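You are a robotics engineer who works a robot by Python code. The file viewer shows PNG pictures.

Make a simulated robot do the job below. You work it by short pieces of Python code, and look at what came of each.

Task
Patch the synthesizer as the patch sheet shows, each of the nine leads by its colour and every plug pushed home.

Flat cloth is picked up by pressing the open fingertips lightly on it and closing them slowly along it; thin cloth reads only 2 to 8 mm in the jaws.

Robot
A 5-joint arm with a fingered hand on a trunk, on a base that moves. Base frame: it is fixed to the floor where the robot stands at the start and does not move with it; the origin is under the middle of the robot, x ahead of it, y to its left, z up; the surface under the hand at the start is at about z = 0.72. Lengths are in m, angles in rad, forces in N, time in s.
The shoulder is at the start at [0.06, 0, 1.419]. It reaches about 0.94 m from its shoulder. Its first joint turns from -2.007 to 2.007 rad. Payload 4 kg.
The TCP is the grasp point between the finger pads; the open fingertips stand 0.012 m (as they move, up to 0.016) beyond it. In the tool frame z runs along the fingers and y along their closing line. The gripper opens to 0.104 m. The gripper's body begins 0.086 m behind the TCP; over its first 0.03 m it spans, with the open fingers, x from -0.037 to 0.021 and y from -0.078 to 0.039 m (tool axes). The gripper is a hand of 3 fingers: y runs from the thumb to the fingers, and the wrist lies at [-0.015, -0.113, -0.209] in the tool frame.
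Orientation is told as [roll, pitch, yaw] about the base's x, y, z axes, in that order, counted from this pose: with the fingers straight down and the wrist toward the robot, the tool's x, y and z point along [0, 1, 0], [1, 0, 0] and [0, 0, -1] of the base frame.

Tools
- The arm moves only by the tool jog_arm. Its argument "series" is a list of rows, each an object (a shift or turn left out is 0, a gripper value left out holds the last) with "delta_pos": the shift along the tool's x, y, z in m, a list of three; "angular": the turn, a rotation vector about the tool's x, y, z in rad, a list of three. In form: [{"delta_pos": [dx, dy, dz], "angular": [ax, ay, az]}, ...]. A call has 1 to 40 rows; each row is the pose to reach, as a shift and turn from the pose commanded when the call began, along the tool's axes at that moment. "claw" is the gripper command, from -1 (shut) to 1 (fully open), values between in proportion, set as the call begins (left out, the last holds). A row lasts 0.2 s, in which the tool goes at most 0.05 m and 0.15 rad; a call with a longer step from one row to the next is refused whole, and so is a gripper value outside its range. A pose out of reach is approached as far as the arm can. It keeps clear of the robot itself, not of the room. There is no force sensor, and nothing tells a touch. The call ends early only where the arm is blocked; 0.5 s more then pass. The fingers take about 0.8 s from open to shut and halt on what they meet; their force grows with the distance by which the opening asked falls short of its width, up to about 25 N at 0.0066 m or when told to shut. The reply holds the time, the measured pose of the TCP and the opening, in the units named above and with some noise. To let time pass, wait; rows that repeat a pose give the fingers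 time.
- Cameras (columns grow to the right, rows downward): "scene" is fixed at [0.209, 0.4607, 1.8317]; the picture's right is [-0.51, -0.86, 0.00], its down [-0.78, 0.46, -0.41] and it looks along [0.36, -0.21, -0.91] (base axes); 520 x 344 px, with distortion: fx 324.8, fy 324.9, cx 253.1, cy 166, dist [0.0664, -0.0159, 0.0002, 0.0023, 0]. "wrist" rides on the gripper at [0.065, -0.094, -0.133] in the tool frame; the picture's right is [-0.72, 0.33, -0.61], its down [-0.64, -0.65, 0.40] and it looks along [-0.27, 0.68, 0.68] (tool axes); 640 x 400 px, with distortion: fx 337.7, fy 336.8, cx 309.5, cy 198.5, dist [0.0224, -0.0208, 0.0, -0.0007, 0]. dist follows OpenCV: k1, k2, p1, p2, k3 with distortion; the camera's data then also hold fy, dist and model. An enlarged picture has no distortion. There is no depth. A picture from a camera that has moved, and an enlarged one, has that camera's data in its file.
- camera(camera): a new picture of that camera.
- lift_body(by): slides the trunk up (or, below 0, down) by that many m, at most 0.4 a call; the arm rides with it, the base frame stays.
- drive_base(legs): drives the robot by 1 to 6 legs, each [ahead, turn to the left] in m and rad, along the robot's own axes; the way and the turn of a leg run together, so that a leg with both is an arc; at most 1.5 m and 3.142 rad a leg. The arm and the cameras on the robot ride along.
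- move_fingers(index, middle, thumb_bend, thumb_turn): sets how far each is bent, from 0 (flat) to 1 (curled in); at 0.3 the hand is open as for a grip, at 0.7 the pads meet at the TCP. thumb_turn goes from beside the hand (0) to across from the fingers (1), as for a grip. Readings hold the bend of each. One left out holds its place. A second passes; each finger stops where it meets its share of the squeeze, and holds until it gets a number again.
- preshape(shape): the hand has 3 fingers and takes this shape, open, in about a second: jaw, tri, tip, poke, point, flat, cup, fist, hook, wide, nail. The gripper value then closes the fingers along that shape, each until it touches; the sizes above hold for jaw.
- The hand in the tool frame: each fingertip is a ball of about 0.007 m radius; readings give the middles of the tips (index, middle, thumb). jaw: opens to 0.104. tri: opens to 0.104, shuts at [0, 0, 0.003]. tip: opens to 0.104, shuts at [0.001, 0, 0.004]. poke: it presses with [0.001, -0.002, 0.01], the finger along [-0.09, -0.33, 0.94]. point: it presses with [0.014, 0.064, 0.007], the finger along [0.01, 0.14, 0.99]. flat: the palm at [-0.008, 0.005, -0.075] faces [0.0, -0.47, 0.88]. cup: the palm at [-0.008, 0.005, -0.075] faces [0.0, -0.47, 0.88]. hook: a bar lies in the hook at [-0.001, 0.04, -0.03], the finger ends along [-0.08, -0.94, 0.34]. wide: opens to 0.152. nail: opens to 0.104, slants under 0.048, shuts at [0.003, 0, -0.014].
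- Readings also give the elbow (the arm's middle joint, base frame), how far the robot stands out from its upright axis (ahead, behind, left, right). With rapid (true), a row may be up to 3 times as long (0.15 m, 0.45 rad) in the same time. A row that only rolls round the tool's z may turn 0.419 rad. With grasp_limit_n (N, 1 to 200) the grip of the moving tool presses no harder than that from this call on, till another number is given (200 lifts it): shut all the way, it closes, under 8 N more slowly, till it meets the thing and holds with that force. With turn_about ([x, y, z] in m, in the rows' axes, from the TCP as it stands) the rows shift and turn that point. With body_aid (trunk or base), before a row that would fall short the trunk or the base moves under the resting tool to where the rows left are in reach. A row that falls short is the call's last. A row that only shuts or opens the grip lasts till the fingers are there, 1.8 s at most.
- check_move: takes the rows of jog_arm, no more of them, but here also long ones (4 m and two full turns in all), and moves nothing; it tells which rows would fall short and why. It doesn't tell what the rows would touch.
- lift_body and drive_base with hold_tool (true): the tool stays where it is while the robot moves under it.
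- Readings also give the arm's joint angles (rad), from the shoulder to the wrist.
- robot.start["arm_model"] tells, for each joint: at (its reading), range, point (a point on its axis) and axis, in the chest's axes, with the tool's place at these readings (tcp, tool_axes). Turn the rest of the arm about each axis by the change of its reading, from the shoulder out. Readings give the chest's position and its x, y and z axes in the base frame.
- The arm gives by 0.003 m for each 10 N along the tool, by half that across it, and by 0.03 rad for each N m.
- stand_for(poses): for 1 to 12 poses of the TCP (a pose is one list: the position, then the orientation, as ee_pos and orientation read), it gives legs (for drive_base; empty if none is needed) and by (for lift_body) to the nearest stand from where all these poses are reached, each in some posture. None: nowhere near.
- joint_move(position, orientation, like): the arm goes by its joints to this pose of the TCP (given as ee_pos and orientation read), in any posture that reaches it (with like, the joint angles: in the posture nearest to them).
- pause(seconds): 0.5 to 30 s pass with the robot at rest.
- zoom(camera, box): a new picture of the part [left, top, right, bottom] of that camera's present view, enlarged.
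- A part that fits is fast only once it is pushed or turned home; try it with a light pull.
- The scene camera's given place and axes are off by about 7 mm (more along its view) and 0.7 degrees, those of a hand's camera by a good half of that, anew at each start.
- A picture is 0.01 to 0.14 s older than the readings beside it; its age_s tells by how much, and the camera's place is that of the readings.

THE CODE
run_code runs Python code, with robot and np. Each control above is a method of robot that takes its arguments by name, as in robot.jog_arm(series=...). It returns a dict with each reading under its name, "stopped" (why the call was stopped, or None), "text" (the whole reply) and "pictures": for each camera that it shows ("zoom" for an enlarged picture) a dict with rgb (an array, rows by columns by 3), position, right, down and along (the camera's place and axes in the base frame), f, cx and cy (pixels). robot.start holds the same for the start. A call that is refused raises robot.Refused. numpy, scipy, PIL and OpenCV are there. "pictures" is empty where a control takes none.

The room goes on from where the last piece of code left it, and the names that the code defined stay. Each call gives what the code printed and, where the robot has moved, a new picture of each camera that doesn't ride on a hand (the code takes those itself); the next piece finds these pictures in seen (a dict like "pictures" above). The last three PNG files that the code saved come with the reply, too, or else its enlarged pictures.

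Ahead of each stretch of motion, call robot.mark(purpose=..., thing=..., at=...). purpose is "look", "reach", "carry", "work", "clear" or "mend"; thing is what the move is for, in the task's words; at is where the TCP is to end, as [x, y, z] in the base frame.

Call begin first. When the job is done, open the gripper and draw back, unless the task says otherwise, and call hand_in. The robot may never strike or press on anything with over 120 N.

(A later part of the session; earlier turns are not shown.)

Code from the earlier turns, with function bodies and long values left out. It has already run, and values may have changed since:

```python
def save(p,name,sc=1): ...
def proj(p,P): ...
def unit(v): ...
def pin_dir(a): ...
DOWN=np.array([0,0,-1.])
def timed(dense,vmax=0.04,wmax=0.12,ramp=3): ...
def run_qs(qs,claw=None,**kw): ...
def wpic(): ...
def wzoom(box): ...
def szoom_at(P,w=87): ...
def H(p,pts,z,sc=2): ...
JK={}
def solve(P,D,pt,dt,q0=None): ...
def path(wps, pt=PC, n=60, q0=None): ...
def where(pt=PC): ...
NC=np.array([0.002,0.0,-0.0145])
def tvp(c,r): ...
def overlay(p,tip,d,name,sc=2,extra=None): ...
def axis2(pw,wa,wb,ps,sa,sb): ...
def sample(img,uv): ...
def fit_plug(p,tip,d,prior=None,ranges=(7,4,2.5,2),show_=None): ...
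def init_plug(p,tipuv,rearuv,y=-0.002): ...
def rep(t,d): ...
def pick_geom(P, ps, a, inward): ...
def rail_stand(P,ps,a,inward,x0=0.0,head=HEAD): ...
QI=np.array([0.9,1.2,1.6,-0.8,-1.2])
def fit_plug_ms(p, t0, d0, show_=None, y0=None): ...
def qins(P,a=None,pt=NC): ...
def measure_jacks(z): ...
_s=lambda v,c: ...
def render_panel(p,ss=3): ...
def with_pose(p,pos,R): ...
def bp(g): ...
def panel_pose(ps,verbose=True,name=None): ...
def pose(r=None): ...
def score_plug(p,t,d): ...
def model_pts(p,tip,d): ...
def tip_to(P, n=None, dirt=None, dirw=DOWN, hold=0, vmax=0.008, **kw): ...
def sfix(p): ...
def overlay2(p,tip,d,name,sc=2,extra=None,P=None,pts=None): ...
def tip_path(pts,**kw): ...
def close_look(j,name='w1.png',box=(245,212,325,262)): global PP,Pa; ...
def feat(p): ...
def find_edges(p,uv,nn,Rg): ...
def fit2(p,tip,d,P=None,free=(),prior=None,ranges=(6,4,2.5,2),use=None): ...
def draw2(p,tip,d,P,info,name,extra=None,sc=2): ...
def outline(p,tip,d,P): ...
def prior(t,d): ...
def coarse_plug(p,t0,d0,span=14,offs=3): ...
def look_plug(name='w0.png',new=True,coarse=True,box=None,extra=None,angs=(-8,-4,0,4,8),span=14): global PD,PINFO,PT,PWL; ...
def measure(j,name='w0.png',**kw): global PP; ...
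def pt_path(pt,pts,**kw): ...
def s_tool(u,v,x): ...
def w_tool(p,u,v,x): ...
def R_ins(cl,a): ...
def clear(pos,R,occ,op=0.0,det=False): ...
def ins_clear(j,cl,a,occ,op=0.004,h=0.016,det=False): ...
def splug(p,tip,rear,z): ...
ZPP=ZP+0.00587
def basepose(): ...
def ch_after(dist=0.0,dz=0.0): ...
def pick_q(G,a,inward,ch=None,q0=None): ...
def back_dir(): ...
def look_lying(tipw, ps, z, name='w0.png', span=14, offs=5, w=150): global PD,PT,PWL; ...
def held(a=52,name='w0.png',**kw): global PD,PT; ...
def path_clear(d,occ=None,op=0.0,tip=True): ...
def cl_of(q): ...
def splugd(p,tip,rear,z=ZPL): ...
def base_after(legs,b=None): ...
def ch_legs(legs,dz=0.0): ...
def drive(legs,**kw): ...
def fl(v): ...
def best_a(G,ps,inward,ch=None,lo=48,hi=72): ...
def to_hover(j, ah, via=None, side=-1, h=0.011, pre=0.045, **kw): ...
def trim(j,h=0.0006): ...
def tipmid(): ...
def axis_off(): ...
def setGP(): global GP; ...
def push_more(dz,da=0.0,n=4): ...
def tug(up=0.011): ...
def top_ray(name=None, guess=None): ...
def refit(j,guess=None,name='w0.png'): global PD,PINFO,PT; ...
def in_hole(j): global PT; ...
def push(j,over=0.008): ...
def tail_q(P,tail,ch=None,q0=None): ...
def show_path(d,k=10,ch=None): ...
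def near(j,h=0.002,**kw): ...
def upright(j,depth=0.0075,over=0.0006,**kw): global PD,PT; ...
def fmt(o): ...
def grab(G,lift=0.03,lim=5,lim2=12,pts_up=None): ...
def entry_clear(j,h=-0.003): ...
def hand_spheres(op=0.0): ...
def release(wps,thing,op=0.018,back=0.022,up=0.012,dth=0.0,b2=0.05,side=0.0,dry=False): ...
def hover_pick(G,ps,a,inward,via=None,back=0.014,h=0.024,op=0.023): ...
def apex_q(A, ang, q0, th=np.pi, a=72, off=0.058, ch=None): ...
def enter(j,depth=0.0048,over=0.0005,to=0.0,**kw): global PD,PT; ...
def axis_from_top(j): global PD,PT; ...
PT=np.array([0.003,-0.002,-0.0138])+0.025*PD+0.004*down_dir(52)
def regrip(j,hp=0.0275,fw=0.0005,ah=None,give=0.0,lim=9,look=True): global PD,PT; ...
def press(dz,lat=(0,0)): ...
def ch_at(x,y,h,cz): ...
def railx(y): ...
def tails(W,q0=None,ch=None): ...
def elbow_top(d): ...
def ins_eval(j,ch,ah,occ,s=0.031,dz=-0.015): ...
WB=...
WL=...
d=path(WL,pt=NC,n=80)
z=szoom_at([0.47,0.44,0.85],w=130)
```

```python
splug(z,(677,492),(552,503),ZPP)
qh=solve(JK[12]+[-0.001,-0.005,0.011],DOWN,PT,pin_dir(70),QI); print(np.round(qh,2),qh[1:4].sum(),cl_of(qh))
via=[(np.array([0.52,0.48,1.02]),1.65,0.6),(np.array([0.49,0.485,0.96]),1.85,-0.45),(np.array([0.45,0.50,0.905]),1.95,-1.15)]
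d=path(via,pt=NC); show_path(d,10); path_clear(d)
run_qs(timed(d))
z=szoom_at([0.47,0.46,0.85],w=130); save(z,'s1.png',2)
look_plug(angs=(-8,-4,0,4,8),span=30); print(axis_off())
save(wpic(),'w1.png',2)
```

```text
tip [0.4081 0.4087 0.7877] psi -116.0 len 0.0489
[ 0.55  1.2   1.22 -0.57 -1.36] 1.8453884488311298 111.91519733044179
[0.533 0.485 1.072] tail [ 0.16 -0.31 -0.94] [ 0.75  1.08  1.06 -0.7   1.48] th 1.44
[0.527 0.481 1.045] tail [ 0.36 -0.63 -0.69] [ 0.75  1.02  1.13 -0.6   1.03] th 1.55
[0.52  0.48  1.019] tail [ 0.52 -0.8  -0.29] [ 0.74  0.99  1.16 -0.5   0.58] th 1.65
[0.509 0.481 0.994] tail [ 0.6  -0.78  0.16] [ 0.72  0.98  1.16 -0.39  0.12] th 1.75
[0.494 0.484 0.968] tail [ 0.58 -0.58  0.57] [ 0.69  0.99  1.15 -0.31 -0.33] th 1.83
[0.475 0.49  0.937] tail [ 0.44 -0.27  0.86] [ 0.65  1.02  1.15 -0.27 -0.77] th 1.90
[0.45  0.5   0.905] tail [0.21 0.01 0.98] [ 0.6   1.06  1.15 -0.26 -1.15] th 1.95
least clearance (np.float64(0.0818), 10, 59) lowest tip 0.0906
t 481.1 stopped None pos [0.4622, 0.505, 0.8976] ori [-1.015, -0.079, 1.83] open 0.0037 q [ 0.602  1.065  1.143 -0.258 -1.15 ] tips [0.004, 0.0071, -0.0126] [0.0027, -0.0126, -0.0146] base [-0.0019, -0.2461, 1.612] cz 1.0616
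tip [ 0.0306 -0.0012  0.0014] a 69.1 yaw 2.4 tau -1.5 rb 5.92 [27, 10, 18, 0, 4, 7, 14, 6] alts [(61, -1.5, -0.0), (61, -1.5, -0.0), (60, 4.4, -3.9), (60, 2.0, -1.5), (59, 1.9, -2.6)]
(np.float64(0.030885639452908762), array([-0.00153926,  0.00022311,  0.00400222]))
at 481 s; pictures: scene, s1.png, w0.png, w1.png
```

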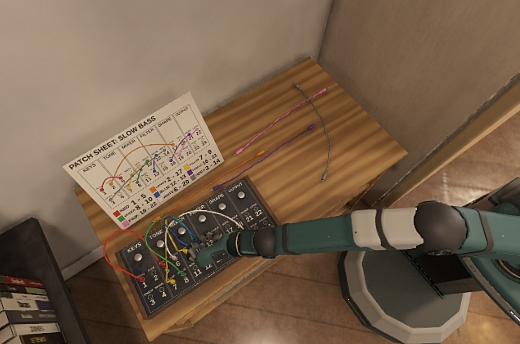

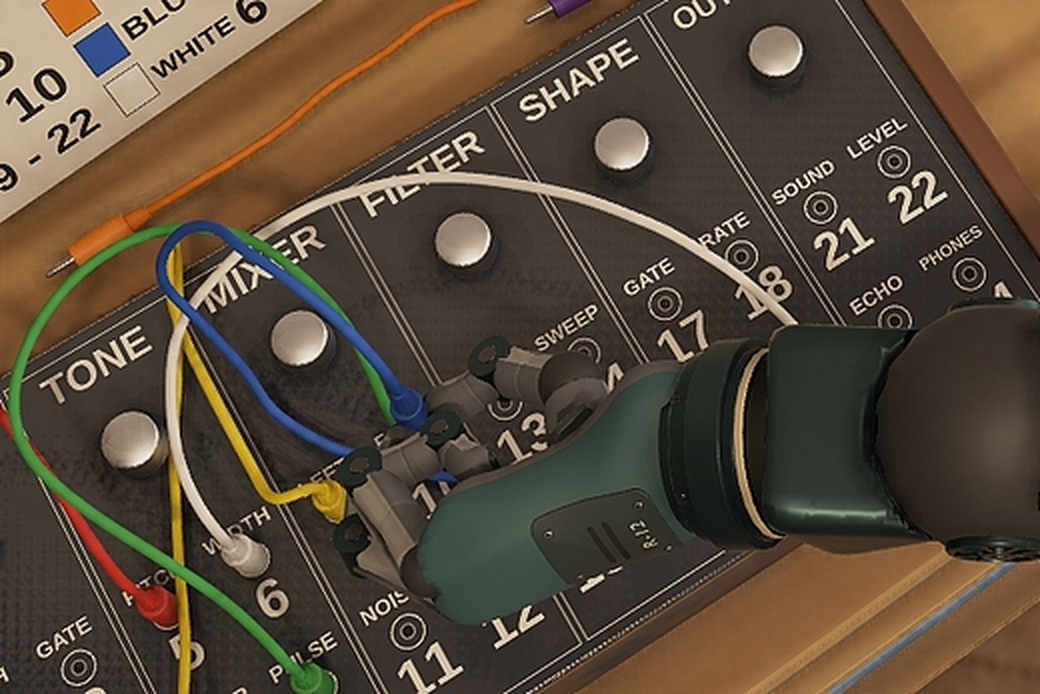

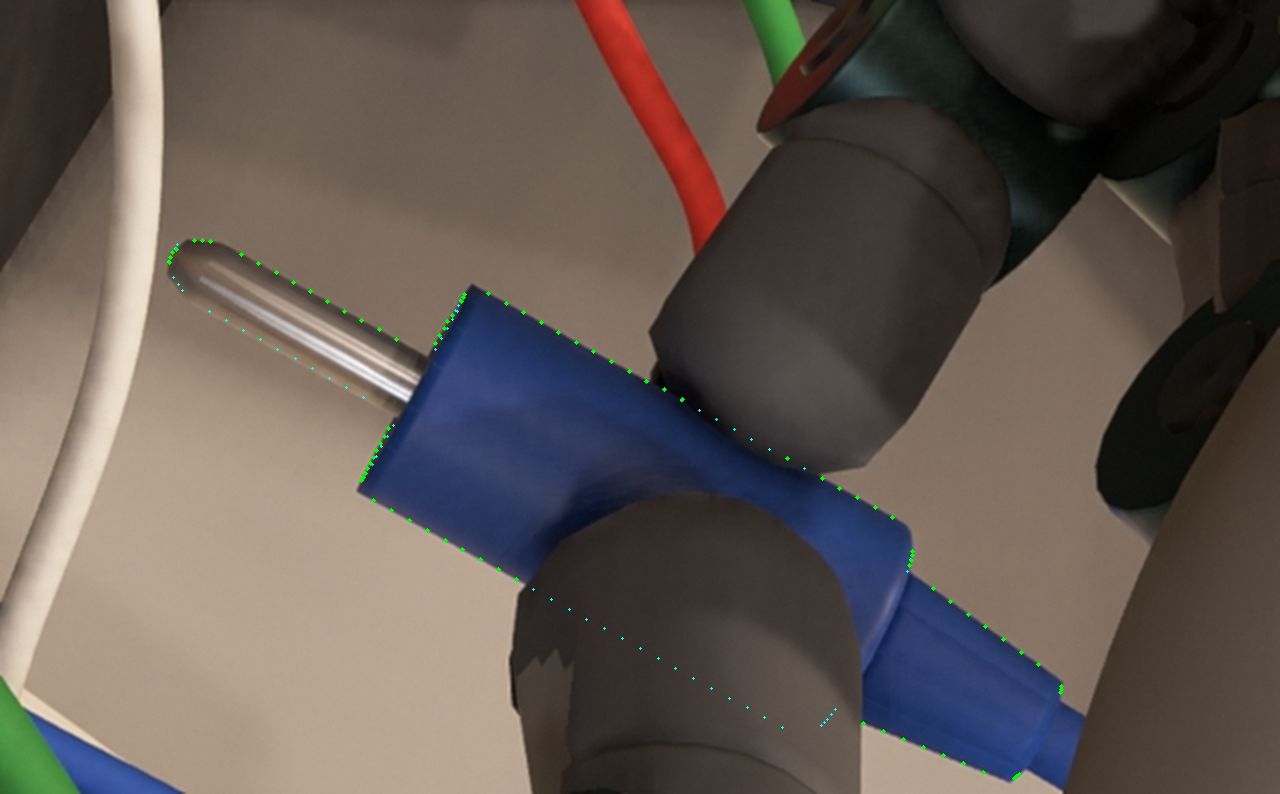

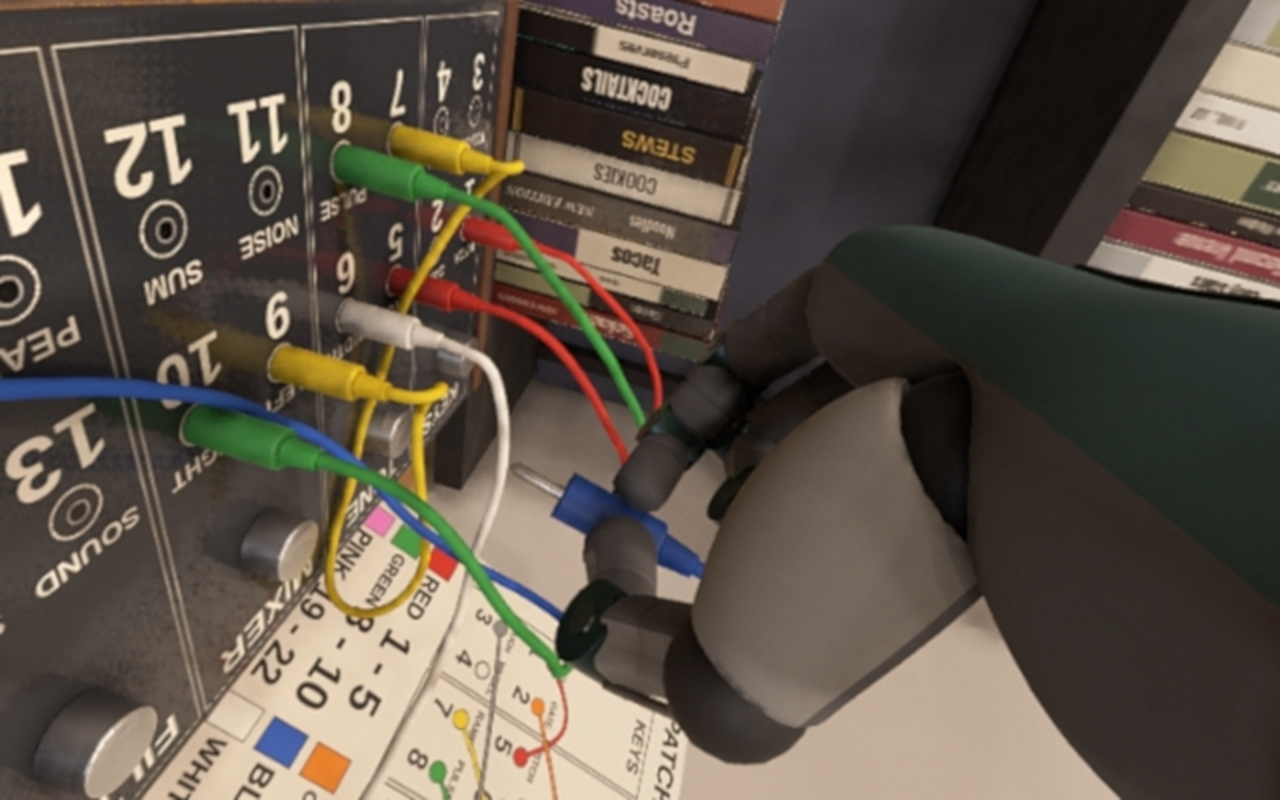

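```python
e=to_hover(12,60,side=-1)
print(axis_off()); entry_clear(12)
save(wpic(),'w1.png',2)
z=szoom_at([0.44,0.46,0.80],w=100); save(z,'s1.png',2)
```

```text
least clearance (np.float64(0.0351), 'panel', 59) lowest tip 0.0110
cl 109.2
t 482.7 stopped None pos [0.4314, 0.5091, 0.8199] ori [-1.047, -0.003, 1.901] open 0.0037 q [ 0.564  1.183  1.145 -0.349 -1.237] tips [0.0034, 0.0077, -0.0129] [0.0027, -0.0126, -0.0146] base [-0.0019, -0.2461, 1.612] cz 1.0616
panel: n 233 in 233 med 0.09 dx [ 3.5  2.1  1.4 -1.8 -0.6 -2.3] sd [0.04 0.05 0.02 0.24 0.3  0.32]
tip [ 0.0313 -0.0049 -0.0009] a 72.6 yaw -3.9 tau 5.1 rb 5.86 [28, 15, 18, 10, 1, 7, 14, 6] alts [(61, 4.9, 0.1), (60, -1.7, 4.5), (60, -1.6, 4.5), (60, -1.8, 4.5), (58, 0.8, 2.5)]
tip - jack [ 1.96 -7.27 13.33] axis [-0.183 -0.135 -0.974] tilt 13.2
(np.float64(0.03084367755437454), array([-0.00116498, -0.00033674,  0.00364741]))
at entry {}
seated {'panel': 7.3}
at 483 s; pictures: scene, w0.png, w1.png, s1.png
```

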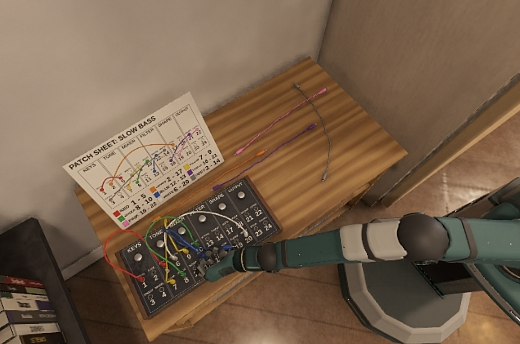

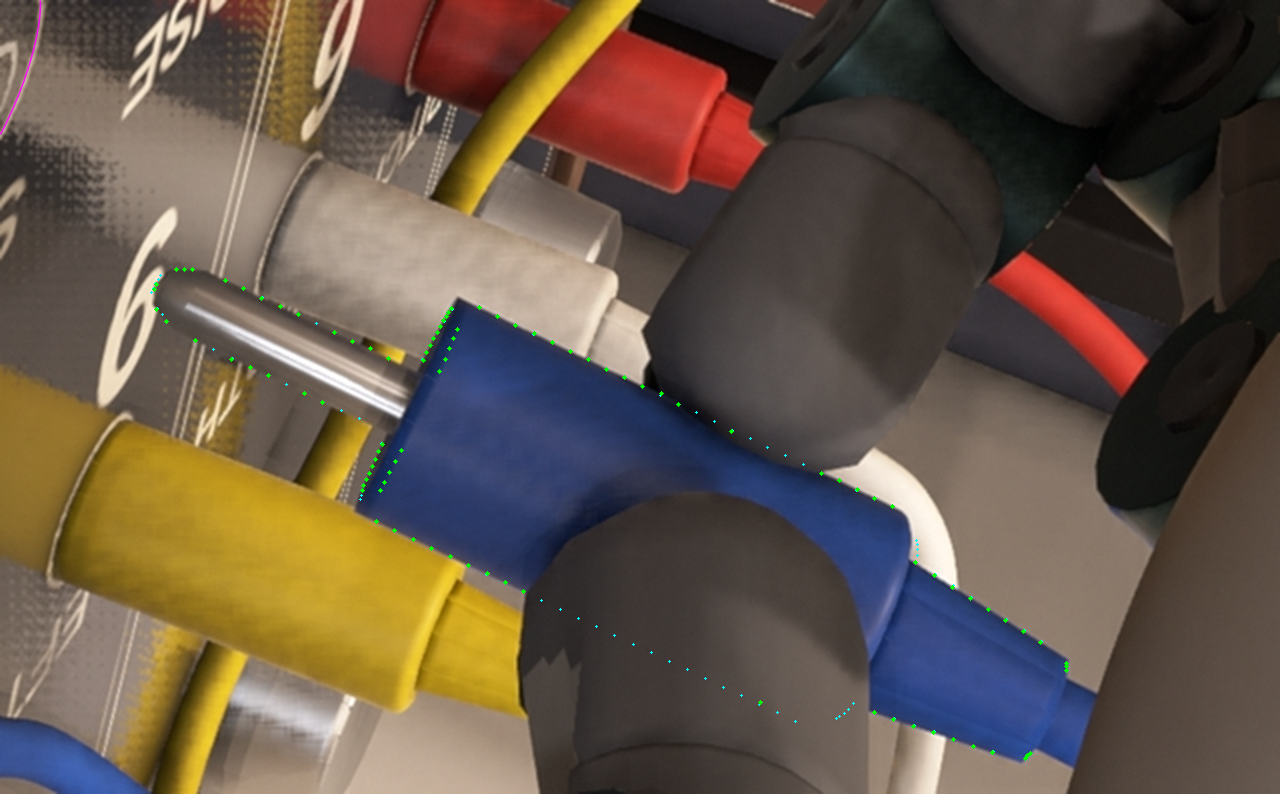

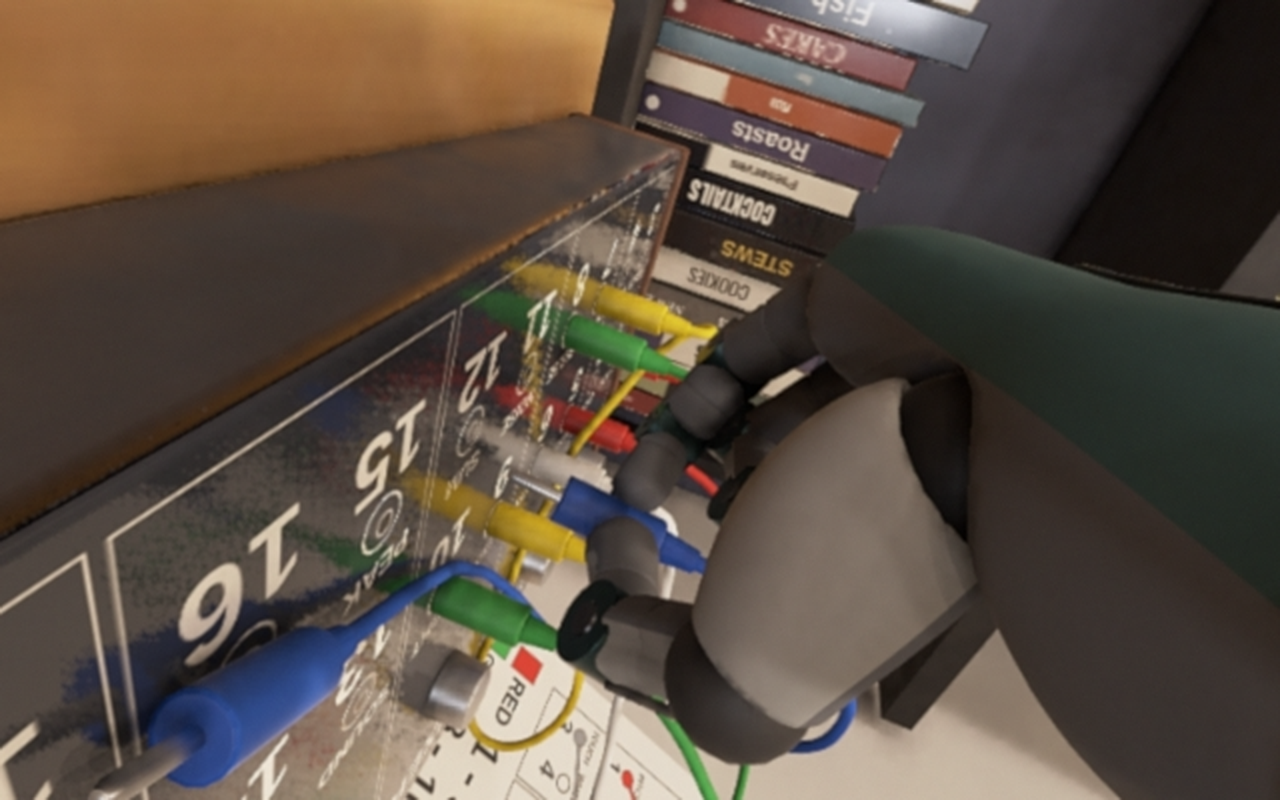

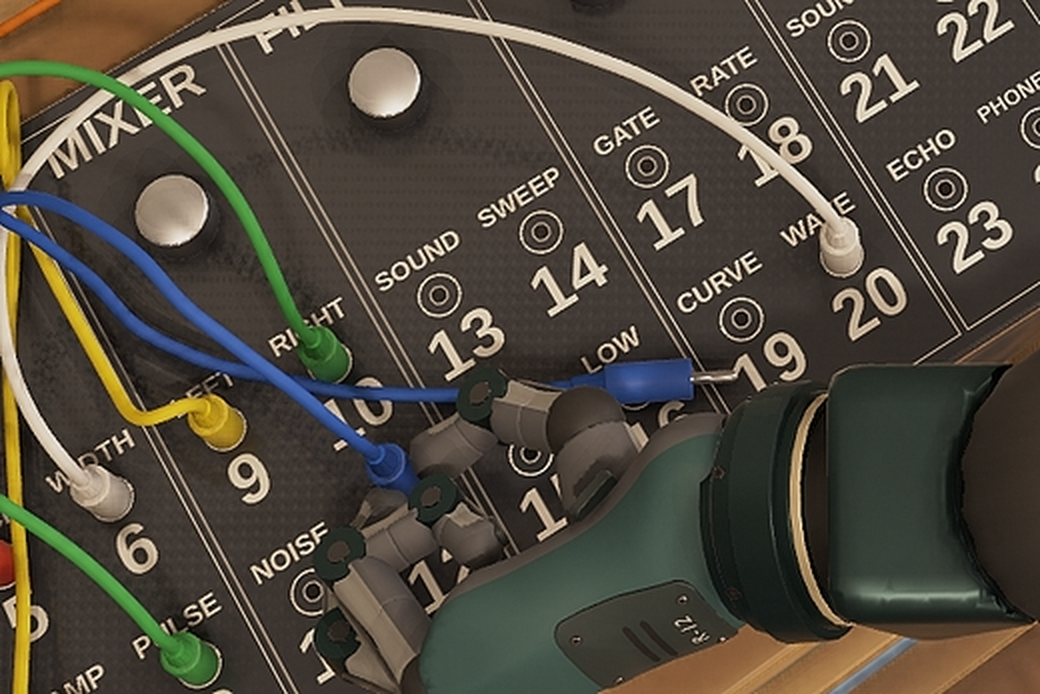

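```python
e=refit(12)
```

```text
top shift mm [0.22 0.14] score 5.0
tip [ 0.0308 -0.0035  0.0012] a 69.8 yaw -2.1 tau 1.6 rb 5.91 [25, 14, 20, 0, 5, 5, 14, 0] [(63, 2.1), (63, 2.8), (60, 5.1), (60, 5.1), (60, -1.7)]
tip - jack [ 3.46 -5.26 12.71] tilt 10.0 (np.float64(0.03117607111406096), array([-1.53950481e-03,  9.08677898e-05,  4.20046031e-03]))
at 483 s; pictures: s0.png, w0.png
```

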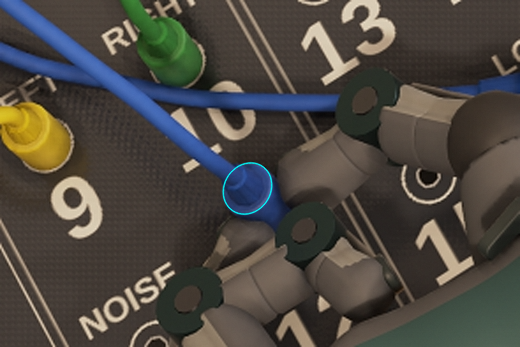

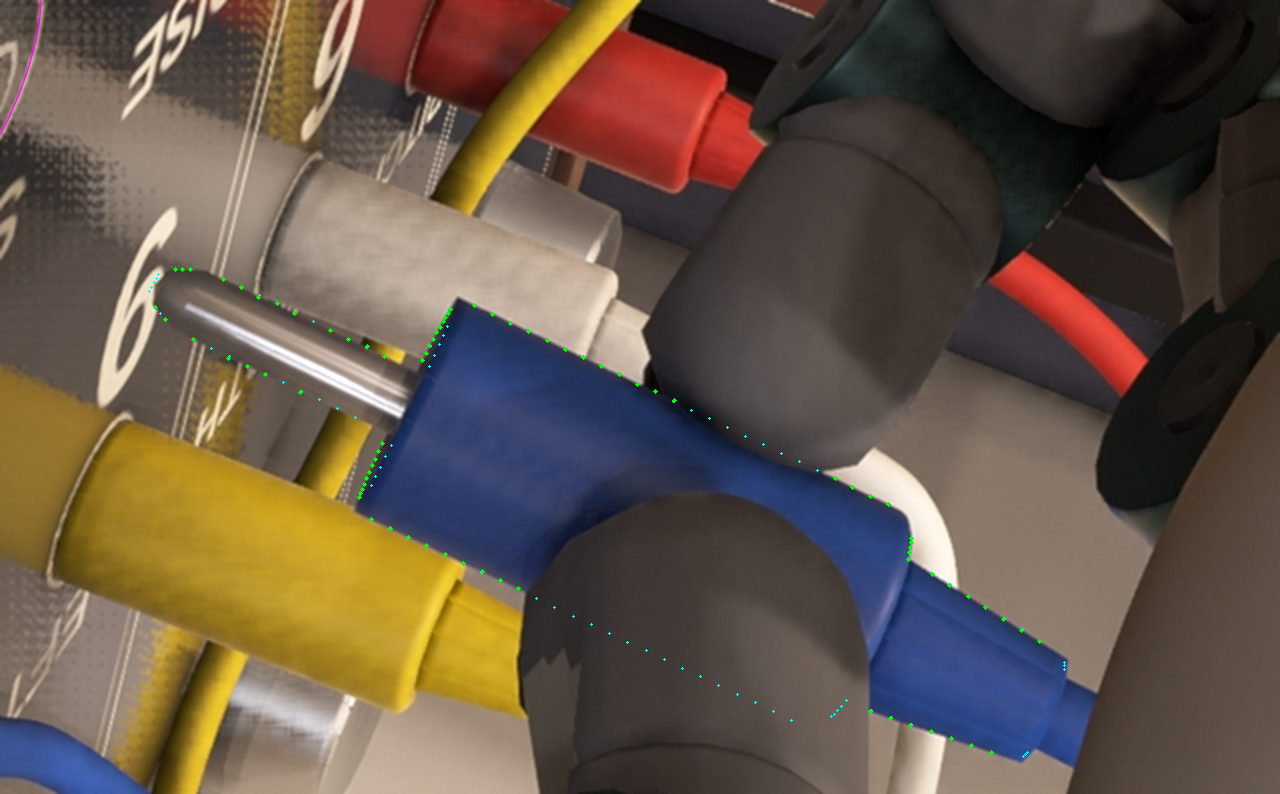

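```python
e=near(12); e=refit(12)
```

```text
t 483.9 stopped None pos [0.425, 0.5141, 0.8089] ori [-1.051, -0.001, 1.911] open 0.0035 q [ 0.555  1.21   1.127 -0.358 -1.241] tips [0.0034, 0.0077, -0.0129] [0.0027, -0.0126, -0.0146] base [-0.0019, -0.2461, 1.612] cz 1.0616
panel: n 130 in 129 med 0.07 dx [ 1.2  2.   1.1 -1.7  1.9 -2.9] sd [0.07 0.08 0.03 0.34 0.49 0.58]
tip [ 0.0304 -0.0045  0.0017] a 68.1 yaw -3.6 tau 1.2 rb 5.89 [24, 14, 20, 0, 5, 2, 14, 6] alts [(55, 1.2, -0.0), (55, 1.2, -0.0), (54, 1.1, -0.0), (53, -1.2, 1.6), (53, 6.0, -3.0)]
tip - jack [-0.9  -2.42  1.6 ] axis [-0.109 -0.106 -0.988] tilt 8.8
(np.float64(0.03118380343597827), array([-0.00154162, -0.00011917,  0.00381098]))
top shift mm [0.61 0.58] score 5.4
tip [ 0.0304 -0.0045  0.0016] a 68.2 yaw -3.7 tau 1.3 rb 5.89 [24, 14, 20, 0, 5, 1, 14, 6] [(55, 1.7), (55, 1.7), (53, 6.0), (52, -1.1), (52, -1.0)]
tip - jack [-0.91 -2.44  1.62] tilt 8.9 (np.float64(0.031153293457821408), array([-1.55247048e-03, -7.77340735e-05,  3.87666384e-03]))
at 484 s; pictures: scene, s0.png, w0.png
```

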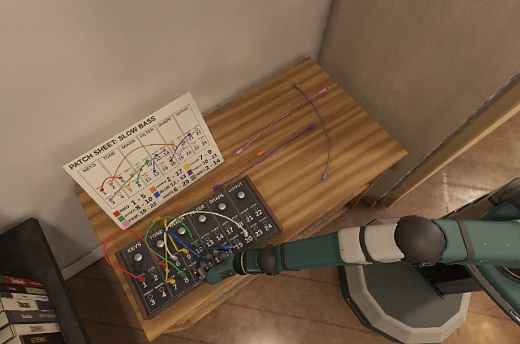

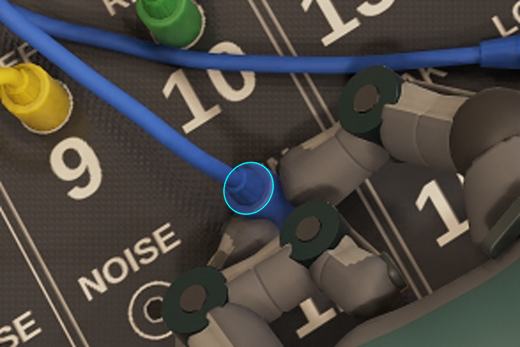

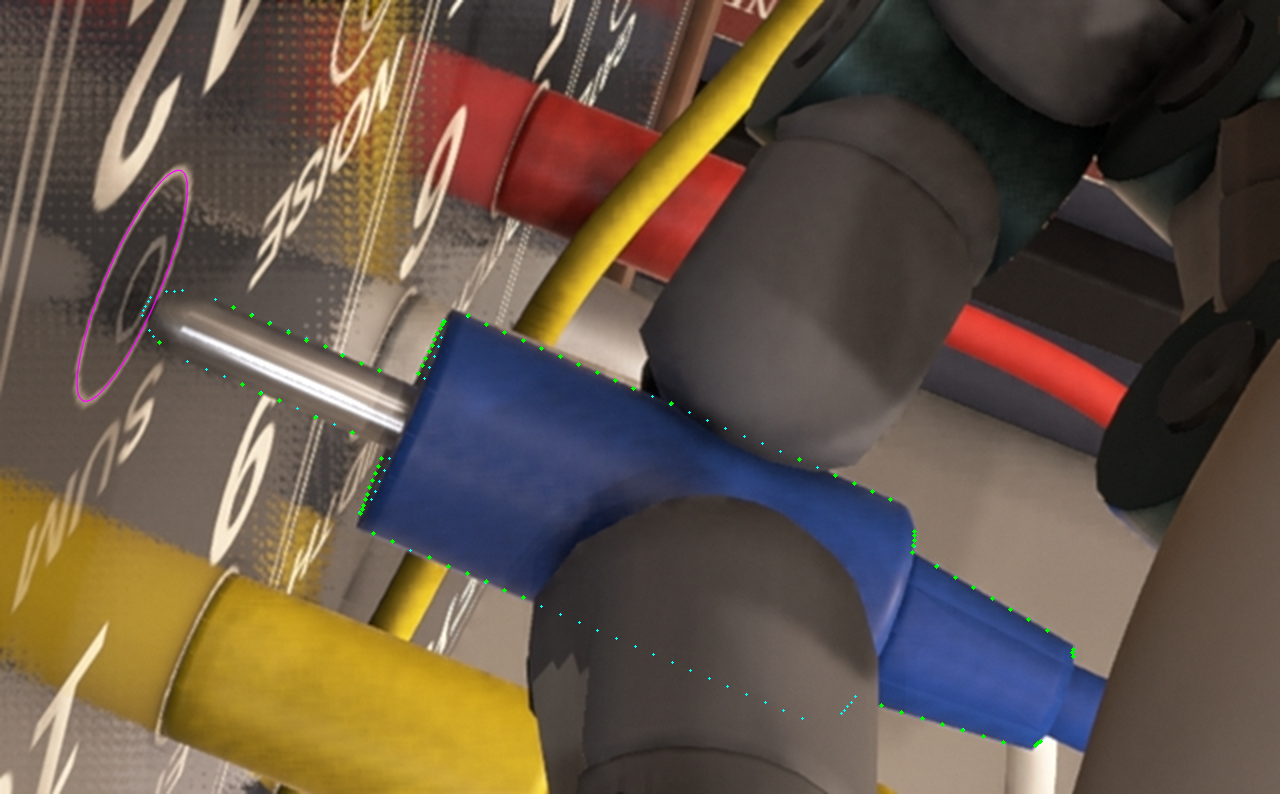

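```python
tip_path([JK[12]+[-0.0003,-0.0003,0.0007]]); e=measure(12,angs=(-4,0,4),span=5); e=refit(12)
```

```text
t 484.5 stopped None pos [0.4251, 0.5154, 0.8086] ori [-1.049, 0.001, 1.913] open 0.0035 q [ 0.553  1.215  1.117 -0.351 -1.237] tips [0.0034, 0.0077, -0.0129] [0.0027, -0.0126, -0.0146] base [-0.0019, -0.2461, 1.612] cz 1.0616
panel: n 129 in 129 med 0.07 dx [ 1.7  1.9  1.3 -0.7  0.8 -2.5] sd [0.07 0.08 0.03 0.35 0.52 0.59]
tip [ 0.0304 -0.0046  0.0016] a 68.5 yaw -4.0 tau 1.7 rb 5.90 [23, 16, 20, 0, 5, 9, 14, 6] alts [(57, 1.5, 0.0), (57, 1.7, 0.0), (51, -0.3, 1.1)]
tip - jack [-1.02 -0.54  1.14] axis [-0.115 -0.115 -0.987] tilt 9.3
top shift mm [ 0.91 -0.21] score 5.3
tip [ 0.0304 -0.0047  0.0015] a 68.7 yaw -4.1 tau 1.9 rb 5.92 [21, 17, 20, 0, 5, 9, 14, 6] [(57, 1.9), (57, 1.9), (51, -1.7), (50, -1.6), (49, 6.1)]
tip - jack [-1.05 -0.59  1.16] tilt 9.5 (np.float64(0.03107863307420232), array([-1.56359356e-03, -1.95236114e-05,  3.99983360e-03]))
at 485 s; pictures: scene, s0.png, w0.png
```

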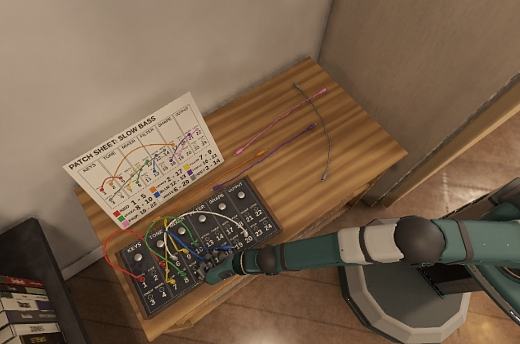

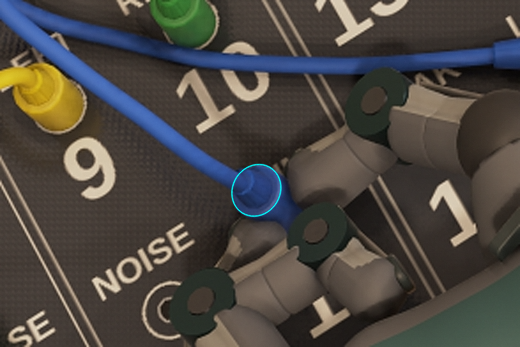

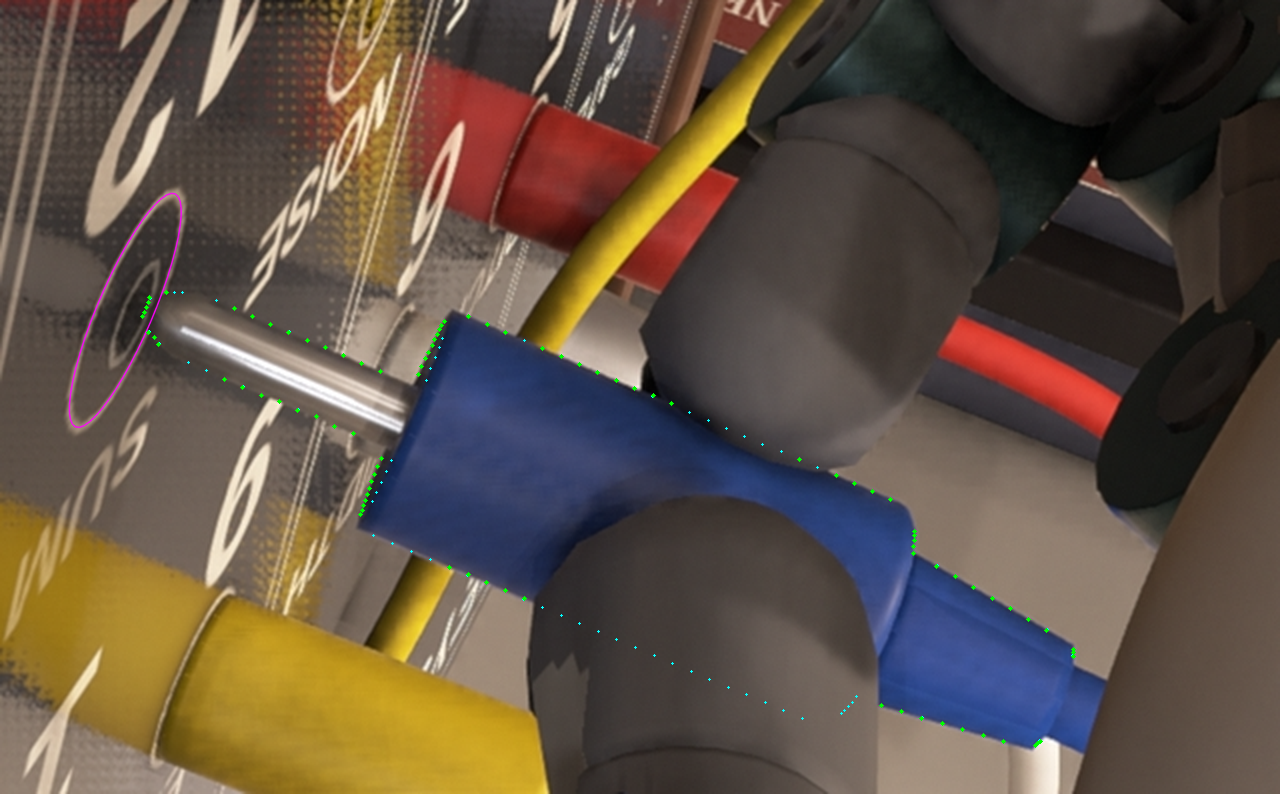

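```python
robot.mark(purpose='work',thing="blue plug into jack 12",at=fl(pose()[0]+[0,0,-0.016]))
e=enter(12,depth=0.0055)
```

```text
t 485.8 stopped None pos [0.4238, 0.5123, 0.8028] ori [-1.049, -0.001, 1.913] open 0.0039 q [ 0.553  1.218  1.134 -0.372 -1.237] tips [0.0026, 0.0078, -0.0126] [0.0019, -0.0125, -0.0153] base [-0.0019, -0.2461, 1.612] cz 1.0616
panel: n 74 in 74 med 0.08 dx [ 3.1  2.8  2.1 -0.6 -0.2 -2.5] sd [0.13 0.15 0.04 0.51 0.82 1.01]
tip [ 0.028  -0.0032  0.0034] a 63.2 yaw -0.4 tau -4.3 rb 5.84 [23, 17, 20, 0, 0, 3, 14, 6] alts [(56, -4.2, 0.1), (55, -4.2, 0.1), (55, -4.2, 0.1), (55, -4.4, 0.1), (50, 2.4, -2.2)]
tip - jack [-1.28 -1.73 -3.91] axis [-0.05  -0.024 -0.998] tilt 3.2
pinch-jack [ 0.2 -0.5 25.6] (np.float64(0.03078954992204021), array([-0.00175942, -0.00064588,  0.00347879]))
at 486 s; pictures: scene, w0.png
```

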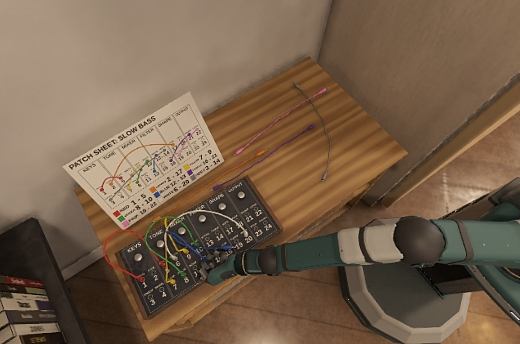

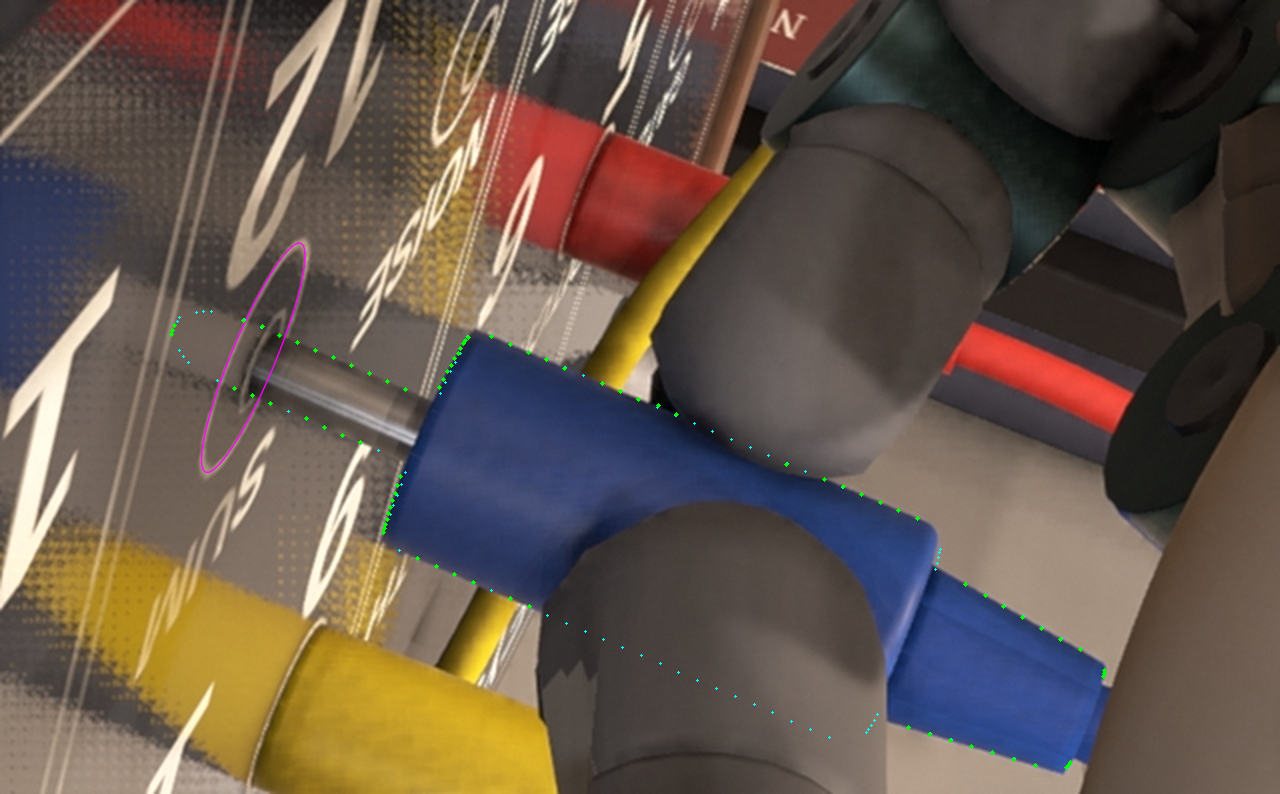

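```python
axis_from_top(12)
regrip(12,hp=0.0275,ah=57)
```

```text
top shift mm [0.3  0.49] score 5.8
axis [-0.027  0.008 -1.   ] tilt 1.6 (np.float64(0.03104041311858105), array([-2.22472850e-03, -9.28979806e-05,  4.08401907e-03]))
shift [5.2 1.4 1.2]
t 487.6 stopped None pos [0.4282, 0.5117, 0.8027] ori [-0.999, 0.003, 1.891] open 0.0175 q [ 0.56   1.222  1.093 -0.295 -1.203] tips [0.0034, 0.0158, -0.0132] [0.0015, -0.0166, -0.0148] base [-0.0019, -0.2461, 1.612] cz 1.0616
t 488.9 stopped None pos [0.4287, 0.5115, 0.8031] ori [-0.998, 0.003, 1.889] open 0.0058 q [ 0.56   1.222  1.093 -0.295 -1.203] tips [0.0033, 0.009, -0.0126] [0.0037, -0.0114, -0.0146] base [-0.0019, -0.2461, 1.612] cz 1.0616
panel: n 126 in 126 med 0.08 dx [ 2.8  1.7  0.9 -2.2 -0.8 -1.5] sd [0.07 0.08 0.03 0.36 0.51 0.59]
tip [ 0.0305 -0.0021 -0.0002] a 63.3 yaw 1.6 tau -5.7 rb 5.82 [29, 12, 20, 0, 2, 1, 14, 3] alts [(53, -5.6, 0.4), (52, -5.9, 0.4), (51, -5.7, 0.4)]
tip - jack [-1.67 -2.22 -3.46] axis [-0.109 -0.011 -0.994] tilt 6.3
(np.float64(0.030134055212094696), array([ 0.00012241, -0.00174031, -0.00013879]))
at 489 s; pictures: scene, s0.png, w0.png
```

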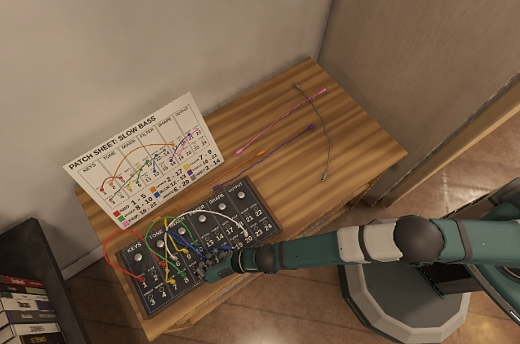

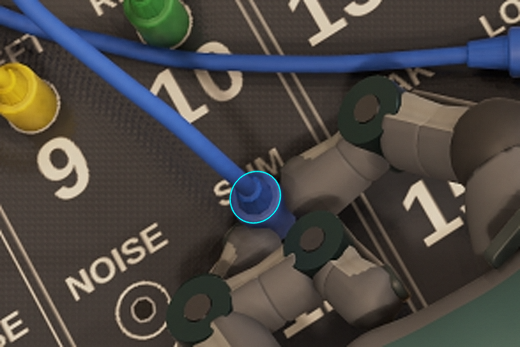

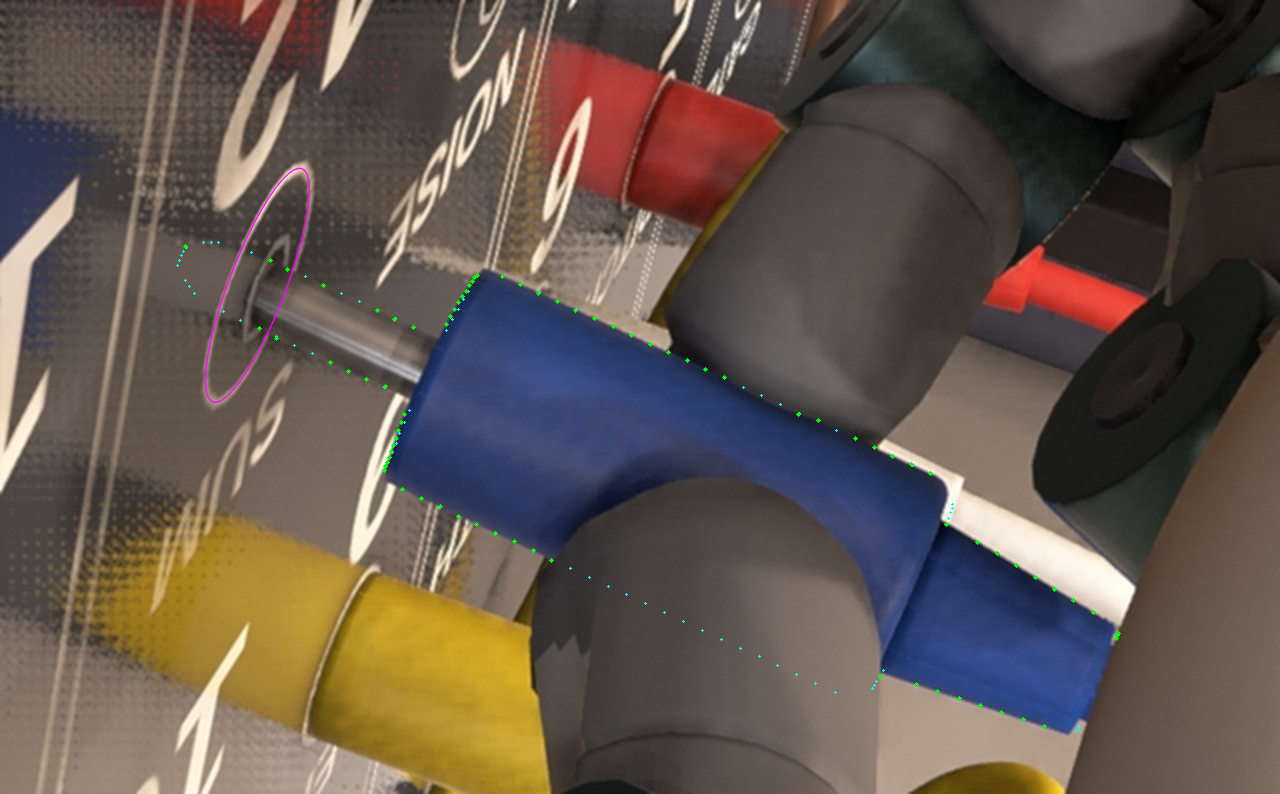

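```python
axis_from_top(12)
push(12,over=0.008)
p=wpic(); u,v=proj(p,JK[12])[0]; save(wzoom([u-53,v-33,u+54,v+34]),'w2.png',2)
```

```text
top shift mm [0.87 1.23] score 4.7
axis [-0.092  0.015 -0.996] tilt 5.3 (np.float64(0.030003370413717582), array([-0.00055727, -0.00066001,  0.00111097]))
fit off by [-0. -0.] (np.float64(0.030003370413717582), array([-0.00055727, -0.00066001,  0.00111097]))
t 490.8 stopped None pos [0.4266, 0.5138, 0.7936] ori [-1.005, -0.004, 1.893] open 0.0043 q [ 0.557  1.251  1.072 -0.309 -1.201] tips [0.003, 0.0087, -0.0129] [0.0015, -0.0116, -0.0169] base [-0.0019, -0.2461, 1.61] cz 1.0598
pinch height 16.9 give 8.9
at 491 s; pictures: scene, s0.png, w0.png, w2.png
```

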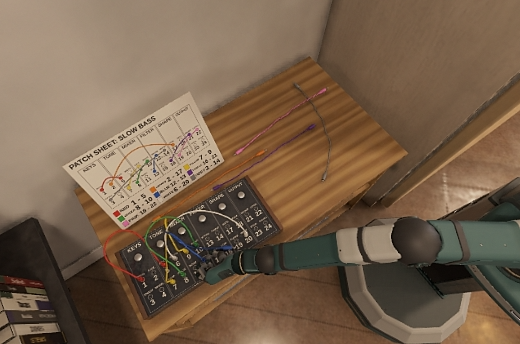

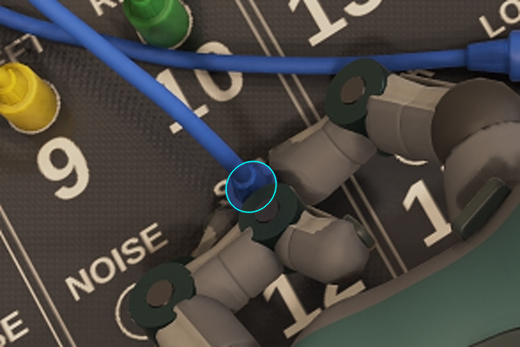

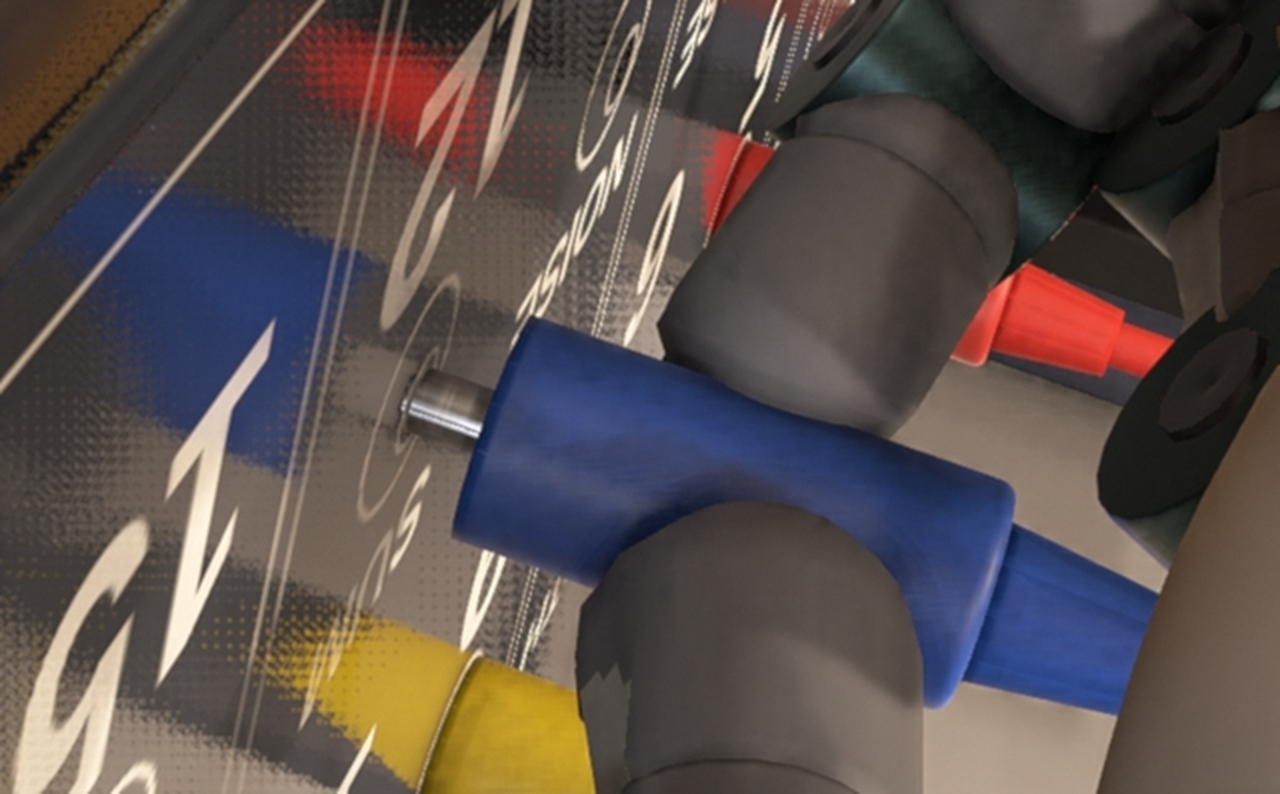

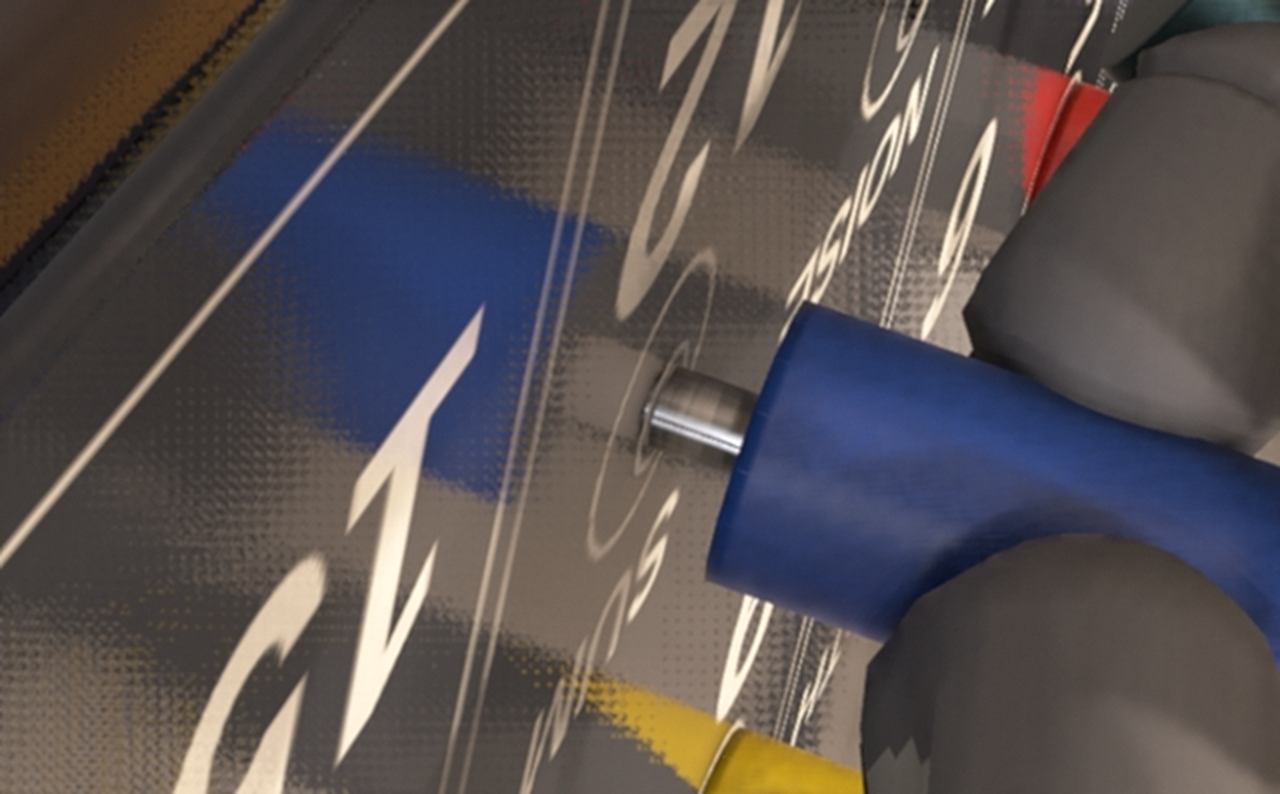

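```python
dn=unit(wpic()['down']*[1,1,0]); print(dn)
press(0.0065,lat=tuple(dn[:2]*0.0018))
p=wpic(); u,v=proj(p,JK[12])[0]; save(wzoom([u-53,v-33,u+54,v+34]),'w2.png',2)
```

```text
[ 0.90507204 -0.42525828  0.        ]
t 492.2 stopped None pos [0.4259, 0.5141, 0.7884] ori [-1.004, -0.007, 1.893] open 0.0043 q [ 0.559  1.26   1.068 -0.318 -1.201] tips [0.003, 0.0087, -0.0129] [0.0015, -0.0116, -0.0169] base [-0.0019, -0.2461, 1.612] cz 1.0598
pinch height 12.5 give 1.3
at 492 s; pictures: scene, w0.png, w2.png
```

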